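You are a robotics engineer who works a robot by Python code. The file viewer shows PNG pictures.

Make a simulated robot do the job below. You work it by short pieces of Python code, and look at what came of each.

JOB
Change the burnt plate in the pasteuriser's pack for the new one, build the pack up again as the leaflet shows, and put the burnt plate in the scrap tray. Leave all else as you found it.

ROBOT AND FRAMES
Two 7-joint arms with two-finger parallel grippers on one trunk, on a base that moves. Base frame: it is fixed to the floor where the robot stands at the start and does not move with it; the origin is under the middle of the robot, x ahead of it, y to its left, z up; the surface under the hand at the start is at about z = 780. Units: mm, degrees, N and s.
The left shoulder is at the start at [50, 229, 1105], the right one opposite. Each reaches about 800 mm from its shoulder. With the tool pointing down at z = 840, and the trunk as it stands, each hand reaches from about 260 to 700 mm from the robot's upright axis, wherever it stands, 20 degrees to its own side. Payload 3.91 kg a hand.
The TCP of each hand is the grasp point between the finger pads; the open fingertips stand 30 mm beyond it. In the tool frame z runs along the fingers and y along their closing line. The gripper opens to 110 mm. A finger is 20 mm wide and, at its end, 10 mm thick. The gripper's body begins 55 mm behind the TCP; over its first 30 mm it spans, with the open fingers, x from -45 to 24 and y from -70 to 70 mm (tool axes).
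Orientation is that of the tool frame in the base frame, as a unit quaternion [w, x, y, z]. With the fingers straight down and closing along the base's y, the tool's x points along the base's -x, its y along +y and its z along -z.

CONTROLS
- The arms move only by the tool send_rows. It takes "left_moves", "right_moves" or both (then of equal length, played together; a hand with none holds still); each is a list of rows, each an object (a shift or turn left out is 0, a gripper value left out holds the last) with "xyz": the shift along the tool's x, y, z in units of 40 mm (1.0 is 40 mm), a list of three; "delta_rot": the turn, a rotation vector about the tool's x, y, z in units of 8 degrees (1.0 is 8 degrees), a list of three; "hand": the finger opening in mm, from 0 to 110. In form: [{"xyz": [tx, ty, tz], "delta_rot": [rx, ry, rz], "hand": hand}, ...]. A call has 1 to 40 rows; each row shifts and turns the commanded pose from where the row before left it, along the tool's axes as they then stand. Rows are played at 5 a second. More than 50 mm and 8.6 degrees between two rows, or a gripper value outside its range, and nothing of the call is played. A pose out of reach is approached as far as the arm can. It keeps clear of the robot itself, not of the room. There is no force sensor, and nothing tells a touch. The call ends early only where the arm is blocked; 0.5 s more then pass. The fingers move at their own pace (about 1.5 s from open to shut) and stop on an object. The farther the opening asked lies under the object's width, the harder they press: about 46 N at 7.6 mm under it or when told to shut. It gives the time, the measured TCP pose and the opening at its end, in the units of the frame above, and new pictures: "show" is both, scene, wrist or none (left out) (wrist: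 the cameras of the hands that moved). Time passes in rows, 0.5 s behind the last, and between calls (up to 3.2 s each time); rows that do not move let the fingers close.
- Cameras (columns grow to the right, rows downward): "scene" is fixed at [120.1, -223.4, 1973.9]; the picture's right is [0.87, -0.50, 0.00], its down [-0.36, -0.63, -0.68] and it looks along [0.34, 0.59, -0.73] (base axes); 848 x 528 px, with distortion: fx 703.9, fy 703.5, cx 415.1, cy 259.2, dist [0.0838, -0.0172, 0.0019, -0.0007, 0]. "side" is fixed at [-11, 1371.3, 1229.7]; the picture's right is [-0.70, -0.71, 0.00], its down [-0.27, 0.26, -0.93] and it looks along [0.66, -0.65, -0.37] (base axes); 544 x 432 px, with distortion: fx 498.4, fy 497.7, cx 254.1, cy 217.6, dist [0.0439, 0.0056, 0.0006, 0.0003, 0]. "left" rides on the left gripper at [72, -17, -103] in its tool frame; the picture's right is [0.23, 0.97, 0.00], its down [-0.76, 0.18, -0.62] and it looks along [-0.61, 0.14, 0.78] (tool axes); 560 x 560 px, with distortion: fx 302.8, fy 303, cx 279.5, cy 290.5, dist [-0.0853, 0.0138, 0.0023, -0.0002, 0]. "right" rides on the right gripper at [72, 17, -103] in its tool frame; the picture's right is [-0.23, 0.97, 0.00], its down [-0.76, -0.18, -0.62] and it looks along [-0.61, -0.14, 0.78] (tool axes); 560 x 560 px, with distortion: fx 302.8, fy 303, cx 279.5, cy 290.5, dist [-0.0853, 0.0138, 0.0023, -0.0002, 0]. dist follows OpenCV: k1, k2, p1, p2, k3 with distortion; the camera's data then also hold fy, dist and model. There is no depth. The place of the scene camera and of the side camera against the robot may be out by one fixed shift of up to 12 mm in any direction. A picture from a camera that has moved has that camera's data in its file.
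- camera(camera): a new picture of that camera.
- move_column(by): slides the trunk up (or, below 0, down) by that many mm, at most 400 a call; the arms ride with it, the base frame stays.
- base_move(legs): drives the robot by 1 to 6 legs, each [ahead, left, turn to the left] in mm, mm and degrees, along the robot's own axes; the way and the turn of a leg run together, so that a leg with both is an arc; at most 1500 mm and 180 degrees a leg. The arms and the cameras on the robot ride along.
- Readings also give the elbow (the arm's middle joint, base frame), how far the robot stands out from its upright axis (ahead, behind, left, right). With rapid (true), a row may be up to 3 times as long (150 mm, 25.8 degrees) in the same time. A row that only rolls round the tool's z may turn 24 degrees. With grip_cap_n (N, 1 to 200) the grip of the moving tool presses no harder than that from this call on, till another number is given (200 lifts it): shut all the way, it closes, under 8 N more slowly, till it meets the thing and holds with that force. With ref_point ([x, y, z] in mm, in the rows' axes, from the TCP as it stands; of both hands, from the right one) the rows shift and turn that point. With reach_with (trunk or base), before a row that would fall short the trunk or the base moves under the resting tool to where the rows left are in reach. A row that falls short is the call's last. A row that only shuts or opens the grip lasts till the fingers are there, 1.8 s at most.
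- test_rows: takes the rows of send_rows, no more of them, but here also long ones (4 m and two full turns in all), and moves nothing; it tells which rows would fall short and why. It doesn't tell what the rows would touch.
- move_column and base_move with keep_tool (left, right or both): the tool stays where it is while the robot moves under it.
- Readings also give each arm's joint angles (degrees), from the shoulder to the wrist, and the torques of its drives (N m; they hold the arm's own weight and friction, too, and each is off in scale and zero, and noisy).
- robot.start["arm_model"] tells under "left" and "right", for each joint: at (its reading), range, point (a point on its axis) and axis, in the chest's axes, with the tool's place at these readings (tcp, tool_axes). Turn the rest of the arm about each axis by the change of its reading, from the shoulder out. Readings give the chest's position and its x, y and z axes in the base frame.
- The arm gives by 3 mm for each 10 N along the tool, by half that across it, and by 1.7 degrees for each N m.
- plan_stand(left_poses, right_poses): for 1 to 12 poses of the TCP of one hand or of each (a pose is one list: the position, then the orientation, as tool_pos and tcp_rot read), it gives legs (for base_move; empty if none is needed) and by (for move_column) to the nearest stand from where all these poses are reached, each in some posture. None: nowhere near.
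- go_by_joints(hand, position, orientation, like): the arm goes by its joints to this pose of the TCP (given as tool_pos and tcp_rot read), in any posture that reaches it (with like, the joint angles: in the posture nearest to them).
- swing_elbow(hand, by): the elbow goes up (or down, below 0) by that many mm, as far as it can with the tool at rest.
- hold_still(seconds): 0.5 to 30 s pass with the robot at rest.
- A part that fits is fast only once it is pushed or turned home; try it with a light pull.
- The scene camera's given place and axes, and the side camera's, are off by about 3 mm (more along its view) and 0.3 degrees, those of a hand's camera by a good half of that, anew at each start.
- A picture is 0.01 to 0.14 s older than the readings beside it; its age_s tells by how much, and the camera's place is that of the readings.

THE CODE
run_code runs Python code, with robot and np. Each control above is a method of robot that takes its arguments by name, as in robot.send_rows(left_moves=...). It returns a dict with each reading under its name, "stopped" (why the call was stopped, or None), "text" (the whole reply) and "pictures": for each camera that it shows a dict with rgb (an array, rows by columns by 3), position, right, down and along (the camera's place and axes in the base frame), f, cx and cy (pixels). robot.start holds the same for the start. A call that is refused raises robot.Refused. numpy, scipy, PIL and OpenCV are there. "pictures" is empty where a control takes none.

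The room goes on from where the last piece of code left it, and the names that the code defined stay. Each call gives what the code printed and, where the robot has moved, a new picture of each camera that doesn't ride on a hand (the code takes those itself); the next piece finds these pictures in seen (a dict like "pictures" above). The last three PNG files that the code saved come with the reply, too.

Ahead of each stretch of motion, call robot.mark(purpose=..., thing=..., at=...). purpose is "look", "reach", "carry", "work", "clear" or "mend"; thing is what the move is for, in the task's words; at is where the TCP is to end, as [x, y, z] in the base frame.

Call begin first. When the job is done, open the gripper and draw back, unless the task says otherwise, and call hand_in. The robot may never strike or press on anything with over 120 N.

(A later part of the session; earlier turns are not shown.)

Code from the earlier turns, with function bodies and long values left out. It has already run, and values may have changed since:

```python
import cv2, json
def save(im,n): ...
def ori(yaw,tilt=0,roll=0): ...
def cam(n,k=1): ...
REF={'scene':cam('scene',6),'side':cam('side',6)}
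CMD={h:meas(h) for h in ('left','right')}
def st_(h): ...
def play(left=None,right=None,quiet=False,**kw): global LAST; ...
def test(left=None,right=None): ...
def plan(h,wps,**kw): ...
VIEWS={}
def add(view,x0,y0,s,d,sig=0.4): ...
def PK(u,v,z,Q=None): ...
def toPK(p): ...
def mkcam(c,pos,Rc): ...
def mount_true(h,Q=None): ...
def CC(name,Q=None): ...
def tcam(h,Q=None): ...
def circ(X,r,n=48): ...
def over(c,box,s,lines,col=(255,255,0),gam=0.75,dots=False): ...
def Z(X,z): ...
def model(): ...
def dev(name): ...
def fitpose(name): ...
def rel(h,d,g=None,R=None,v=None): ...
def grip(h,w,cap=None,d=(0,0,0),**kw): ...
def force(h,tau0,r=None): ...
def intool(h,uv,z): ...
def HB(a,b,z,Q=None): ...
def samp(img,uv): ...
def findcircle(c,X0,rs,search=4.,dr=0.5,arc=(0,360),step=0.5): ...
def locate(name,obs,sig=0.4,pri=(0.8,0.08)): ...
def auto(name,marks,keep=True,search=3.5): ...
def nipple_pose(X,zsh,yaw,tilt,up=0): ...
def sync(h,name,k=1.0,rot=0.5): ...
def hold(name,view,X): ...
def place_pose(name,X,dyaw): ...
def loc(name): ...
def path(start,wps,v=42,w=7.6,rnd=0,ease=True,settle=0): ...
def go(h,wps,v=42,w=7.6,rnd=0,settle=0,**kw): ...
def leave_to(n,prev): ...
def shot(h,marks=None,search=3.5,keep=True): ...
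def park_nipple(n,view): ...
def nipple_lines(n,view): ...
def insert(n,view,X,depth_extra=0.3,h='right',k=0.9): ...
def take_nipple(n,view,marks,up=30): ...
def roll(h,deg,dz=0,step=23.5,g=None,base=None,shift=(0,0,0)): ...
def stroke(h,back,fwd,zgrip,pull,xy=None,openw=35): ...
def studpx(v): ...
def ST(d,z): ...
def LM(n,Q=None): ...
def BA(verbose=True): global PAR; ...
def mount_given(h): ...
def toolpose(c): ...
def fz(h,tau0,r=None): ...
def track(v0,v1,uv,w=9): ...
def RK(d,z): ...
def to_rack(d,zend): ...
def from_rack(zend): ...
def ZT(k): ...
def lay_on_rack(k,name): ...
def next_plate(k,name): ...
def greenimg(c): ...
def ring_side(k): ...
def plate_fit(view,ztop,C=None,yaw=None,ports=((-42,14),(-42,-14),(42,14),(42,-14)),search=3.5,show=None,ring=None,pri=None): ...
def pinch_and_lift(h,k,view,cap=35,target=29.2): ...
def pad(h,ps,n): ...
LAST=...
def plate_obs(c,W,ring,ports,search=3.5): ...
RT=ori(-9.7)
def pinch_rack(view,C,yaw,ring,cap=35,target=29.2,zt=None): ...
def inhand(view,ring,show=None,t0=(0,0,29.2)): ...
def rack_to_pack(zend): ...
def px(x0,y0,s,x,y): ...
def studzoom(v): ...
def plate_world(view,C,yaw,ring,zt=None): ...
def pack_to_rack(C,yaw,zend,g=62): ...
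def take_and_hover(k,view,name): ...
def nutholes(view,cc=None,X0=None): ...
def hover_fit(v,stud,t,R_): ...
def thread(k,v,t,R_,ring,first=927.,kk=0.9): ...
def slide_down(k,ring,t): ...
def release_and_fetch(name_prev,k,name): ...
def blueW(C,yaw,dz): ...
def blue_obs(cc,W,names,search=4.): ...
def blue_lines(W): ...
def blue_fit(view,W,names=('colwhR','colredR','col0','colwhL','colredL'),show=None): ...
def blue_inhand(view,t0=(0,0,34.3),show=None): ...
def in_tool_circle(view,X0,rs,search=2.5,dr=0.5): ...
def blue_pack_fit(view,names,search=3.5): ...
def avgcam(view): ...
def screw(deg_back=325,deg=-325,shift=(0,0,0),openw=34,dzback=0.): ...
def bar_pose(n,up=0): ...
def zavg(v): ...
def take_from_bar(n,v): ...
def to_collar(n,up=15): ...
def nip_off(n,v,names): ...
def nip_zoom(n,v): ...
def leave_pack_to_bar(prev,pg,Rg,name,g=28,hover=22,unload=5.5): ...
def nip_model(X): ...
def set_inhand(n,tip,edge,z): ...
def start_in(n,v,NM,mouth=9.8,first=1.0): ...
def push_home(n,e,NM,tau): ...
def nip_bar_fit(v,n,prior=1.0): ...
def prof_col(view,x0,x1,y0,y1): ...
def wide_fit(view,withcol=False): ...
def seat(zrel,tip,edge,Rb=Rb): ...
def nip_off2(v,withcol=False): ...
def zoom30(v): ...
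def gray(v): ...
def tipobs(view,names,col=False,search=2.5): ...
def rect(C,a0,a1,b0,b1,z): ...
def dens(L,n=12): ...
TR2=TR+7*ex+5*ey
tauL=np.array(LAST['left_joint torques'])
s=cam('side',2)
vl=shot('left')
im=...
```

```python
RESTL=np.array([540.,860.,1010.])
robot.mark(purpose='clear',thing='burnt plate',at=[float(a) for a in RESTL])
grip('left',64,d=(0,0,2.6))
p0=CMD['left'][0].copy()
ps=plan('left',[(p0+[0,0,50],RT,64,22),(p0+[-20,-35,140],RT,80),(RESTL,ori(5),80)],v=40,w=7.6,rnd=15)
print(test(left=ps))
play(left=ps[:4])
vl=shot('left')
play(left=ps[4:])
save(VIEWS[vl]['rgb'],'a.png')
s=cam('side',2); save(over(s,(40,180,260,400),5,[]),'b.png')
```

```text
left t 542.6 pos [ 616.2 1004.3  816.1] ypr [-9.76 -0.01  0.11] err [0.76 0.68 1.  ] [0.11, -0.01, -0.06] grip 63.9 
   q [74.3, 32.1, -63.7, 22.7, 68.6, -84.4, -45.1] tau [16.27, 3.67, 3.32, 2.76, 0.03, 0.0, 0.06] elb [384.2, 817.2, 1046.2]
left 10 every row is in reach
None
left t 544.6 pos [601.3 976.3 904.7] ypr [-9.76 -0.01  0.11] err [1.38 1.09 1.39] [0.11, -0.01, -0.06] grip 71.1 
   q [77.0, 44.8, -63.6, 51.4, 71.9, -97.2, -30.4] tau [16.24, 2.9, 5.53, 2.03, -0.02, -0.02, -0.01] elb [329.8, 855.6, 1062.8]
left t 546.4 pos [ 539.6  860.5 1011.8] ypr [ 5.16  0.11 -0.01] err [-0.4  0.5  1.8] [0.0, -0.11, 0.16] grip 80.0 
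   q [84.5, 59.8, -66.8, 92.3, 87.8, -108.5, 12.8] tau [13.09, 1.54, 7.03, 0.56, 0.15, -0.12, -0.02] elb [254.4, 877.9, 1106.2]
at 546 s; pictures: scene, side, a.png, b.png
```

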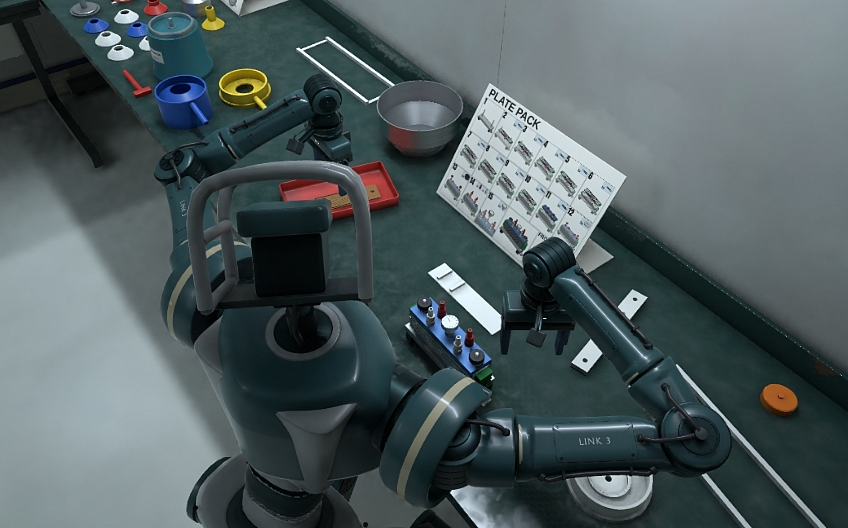

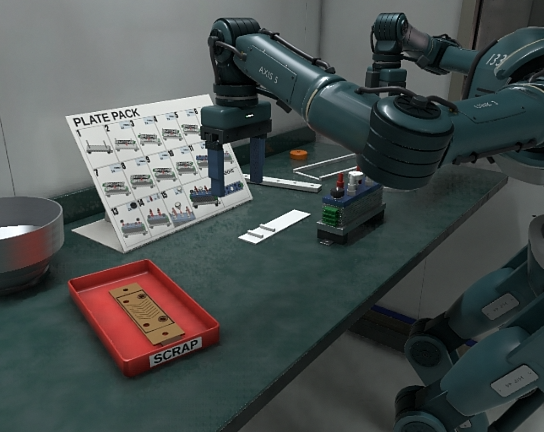

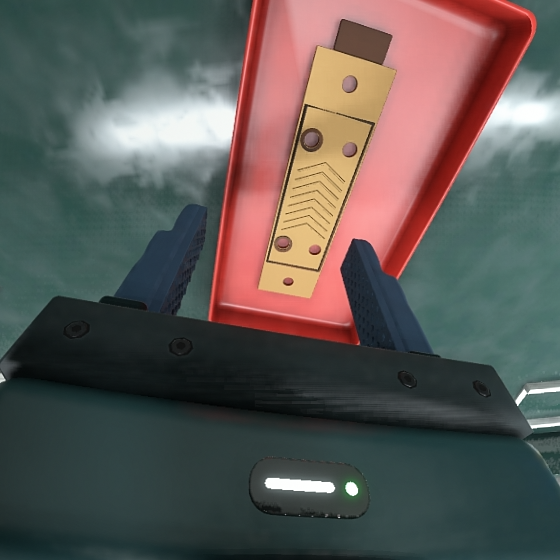

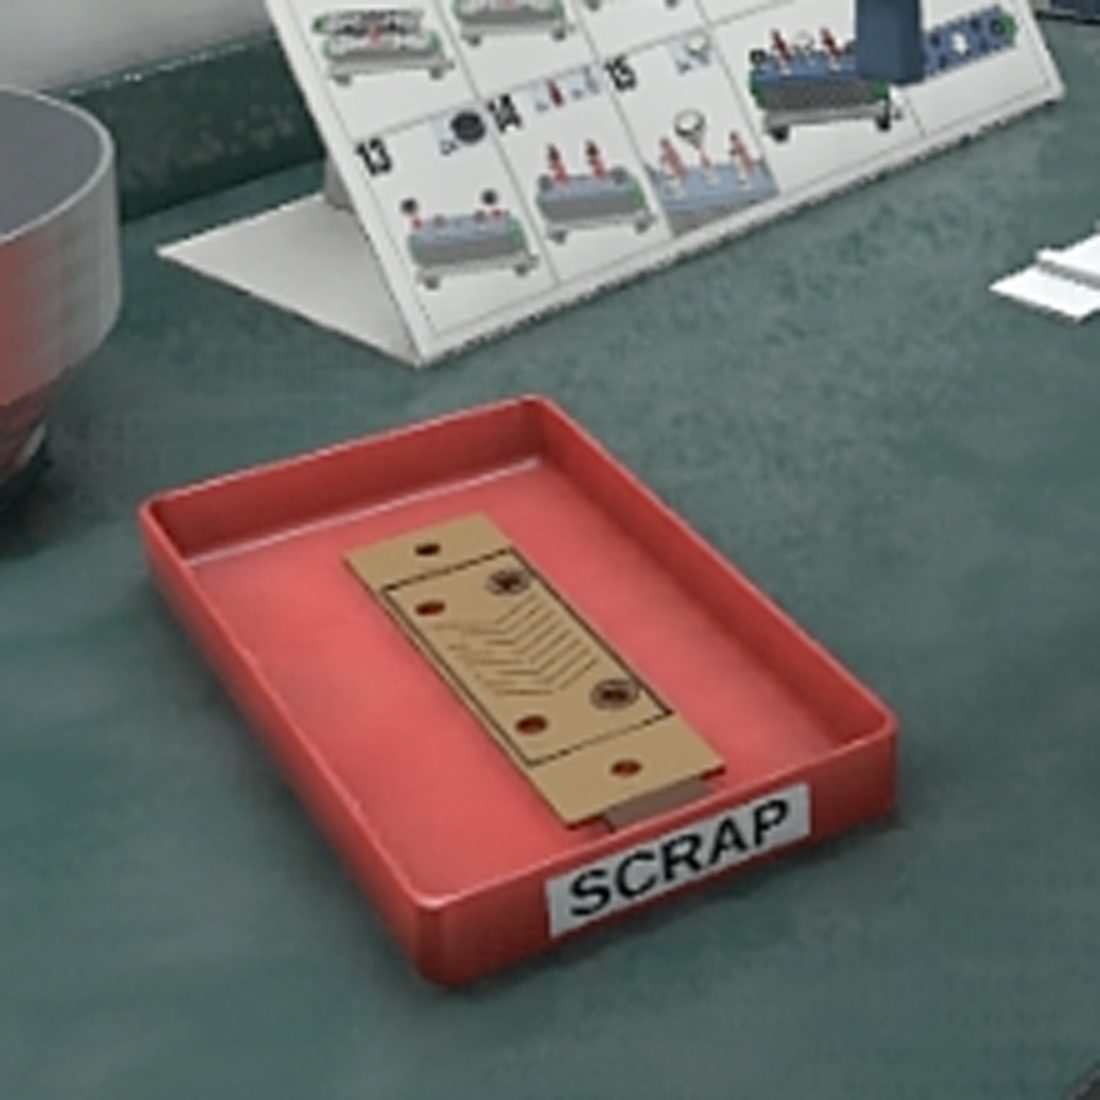

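```python
print(type(REF), list(REF.keys()) if isinstance(REF,dict) else '')
sc=cam('scene',4); sd=cam('side',4)
r_sc=REF['scene']['rgb'] if isinstance(REF['scene'],dict) else REF['scene']
r_sd=REF['side']['rgb'] if isinstance(REF['side'],dict) else REF['side']
save(np.vstack([r_sc,sc['rgb']]).astype(np.uint8),'a.png')
def z(im,b,s): return cv2.resize((255*(im[b[1]:b[3],b[0]:b[2]]/255.)**0.75).astype(np.uint8),None,fx=s,fy=s,interpolation=cv2.INTER_CUBIC)
save(np.hstack([z(r_sd,(305,160,395,255),9),z(sd['rgb'],(305,160,395,255),9)]),'b.png')
save(np.hstack([z(r_sc,(395,255,520,400),6),z(sc['rgb'],(395,255,520,400),6)]),'c.png')
```

```text
<class 'dict'> ['scene', 'side']
at 546 s; pictures: a.png, b.png, c.png
```

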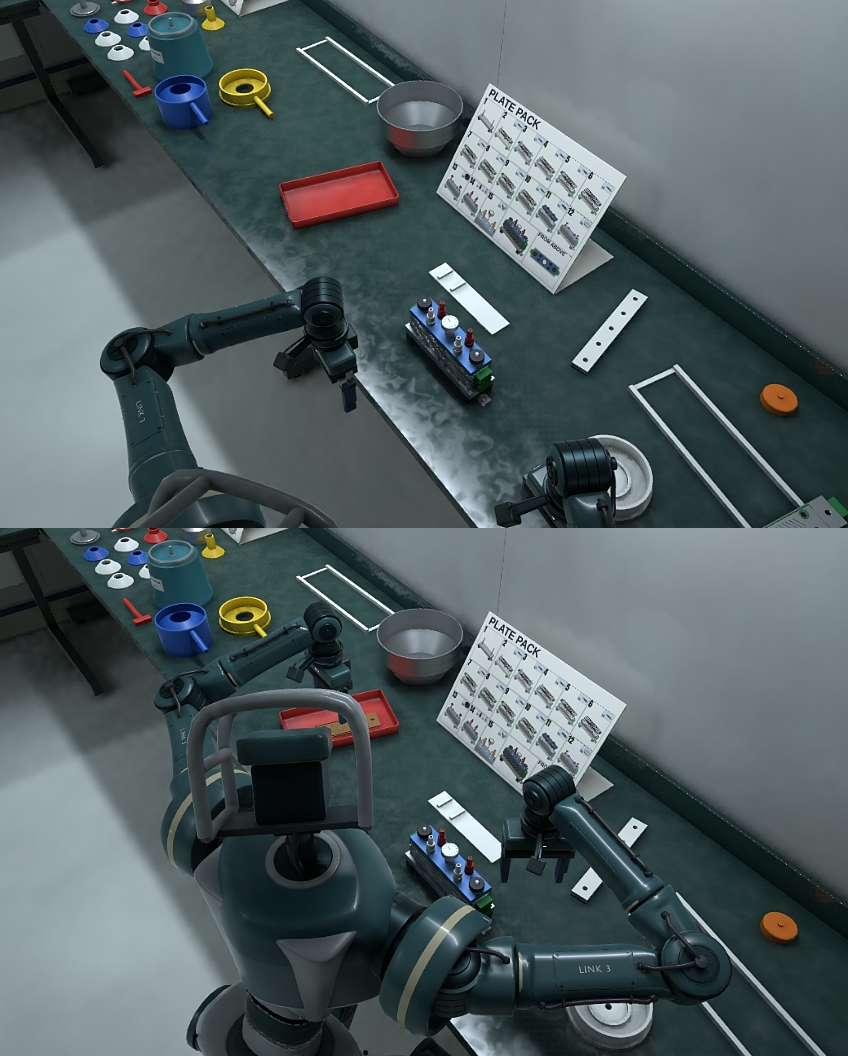

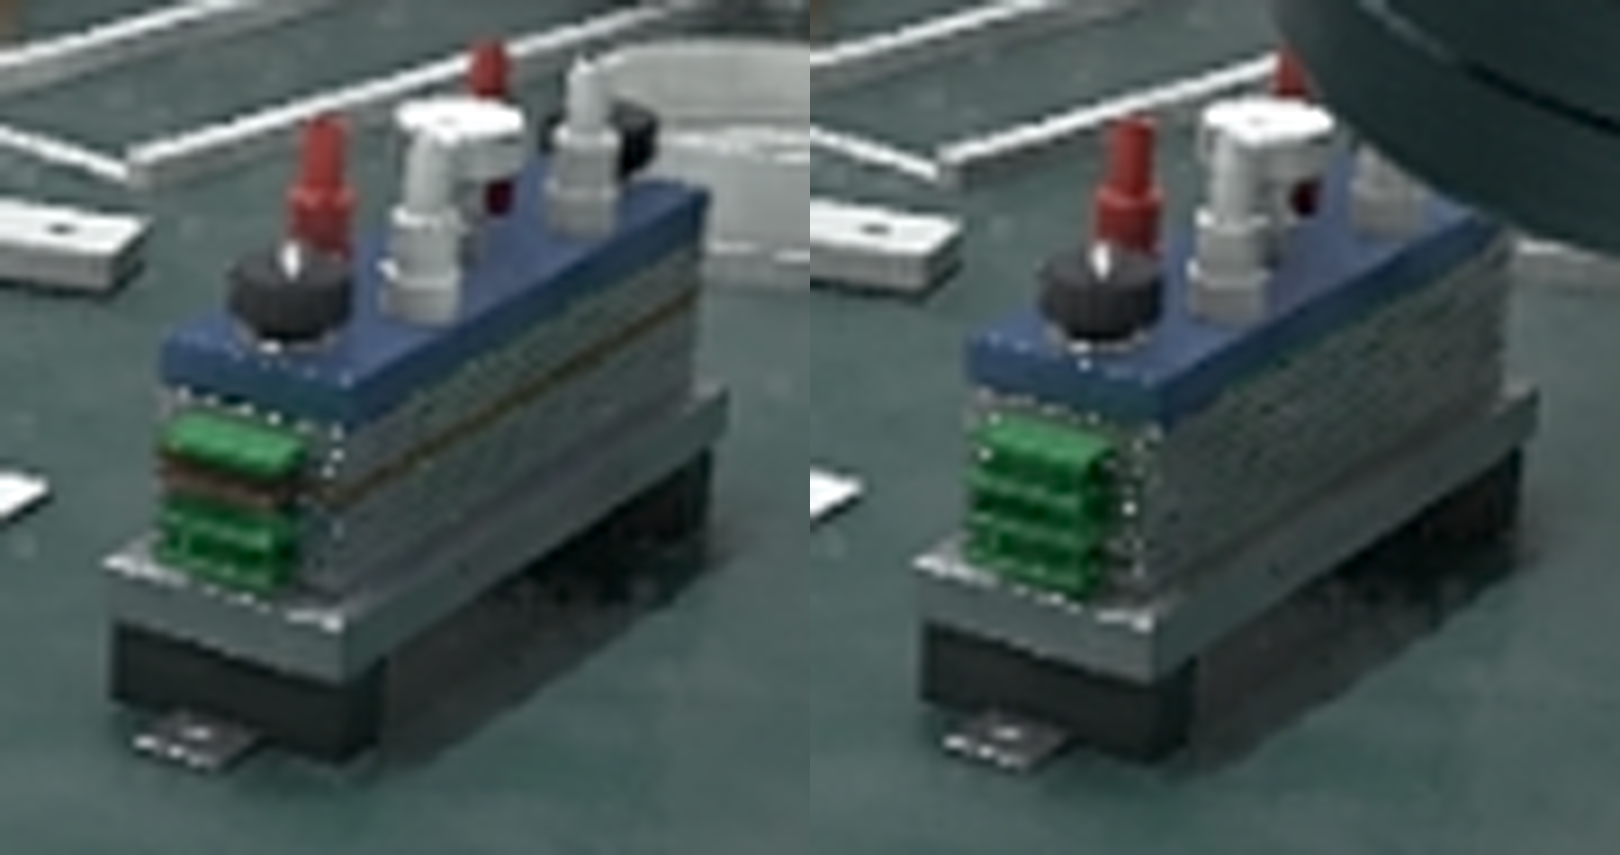

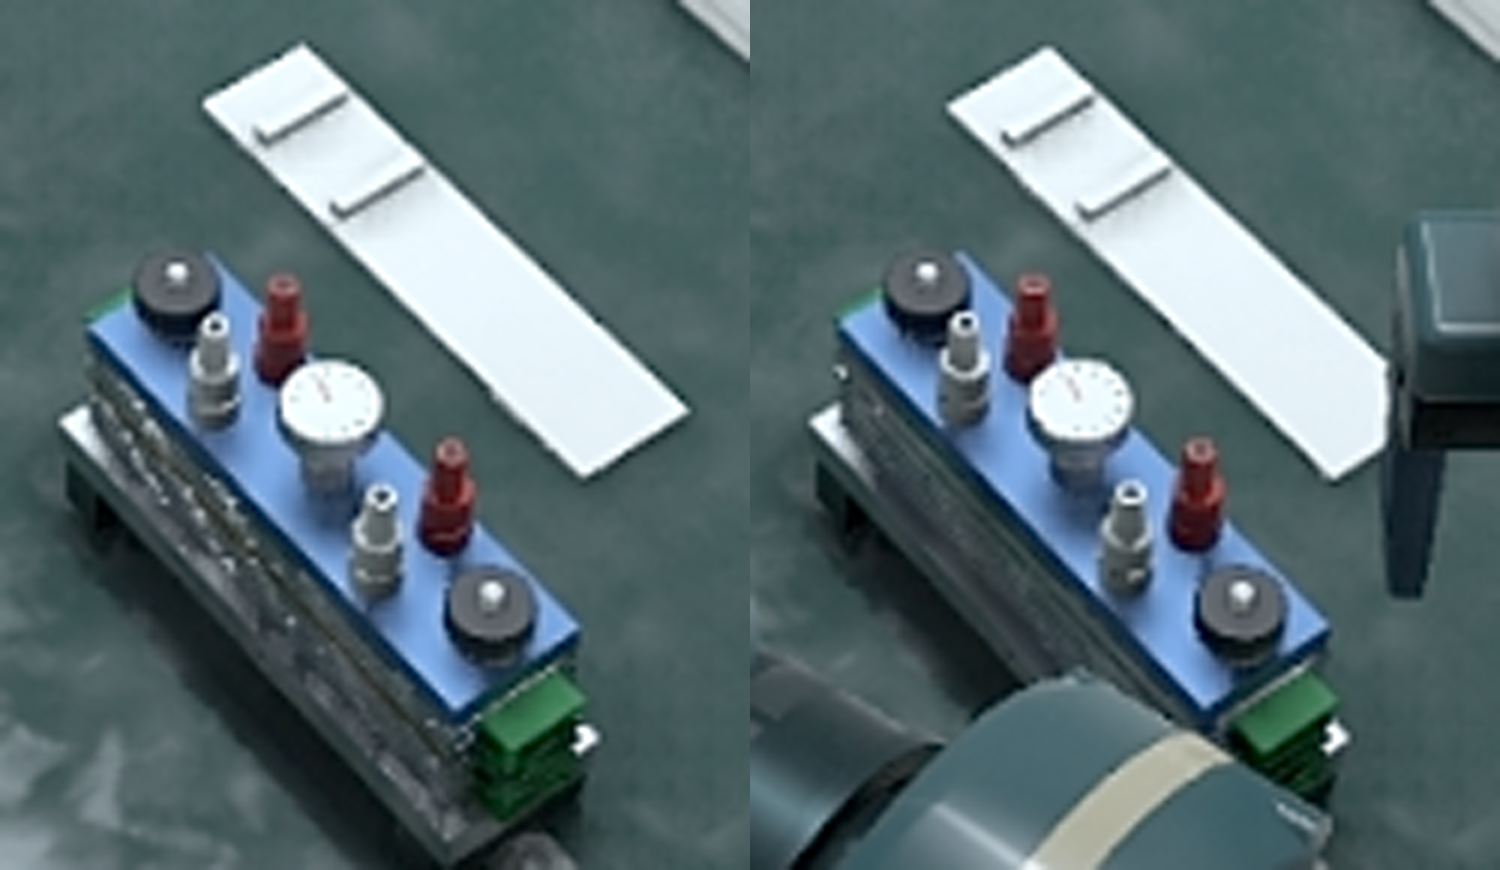

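Request:
hand_in()

```text
Handed in.
```

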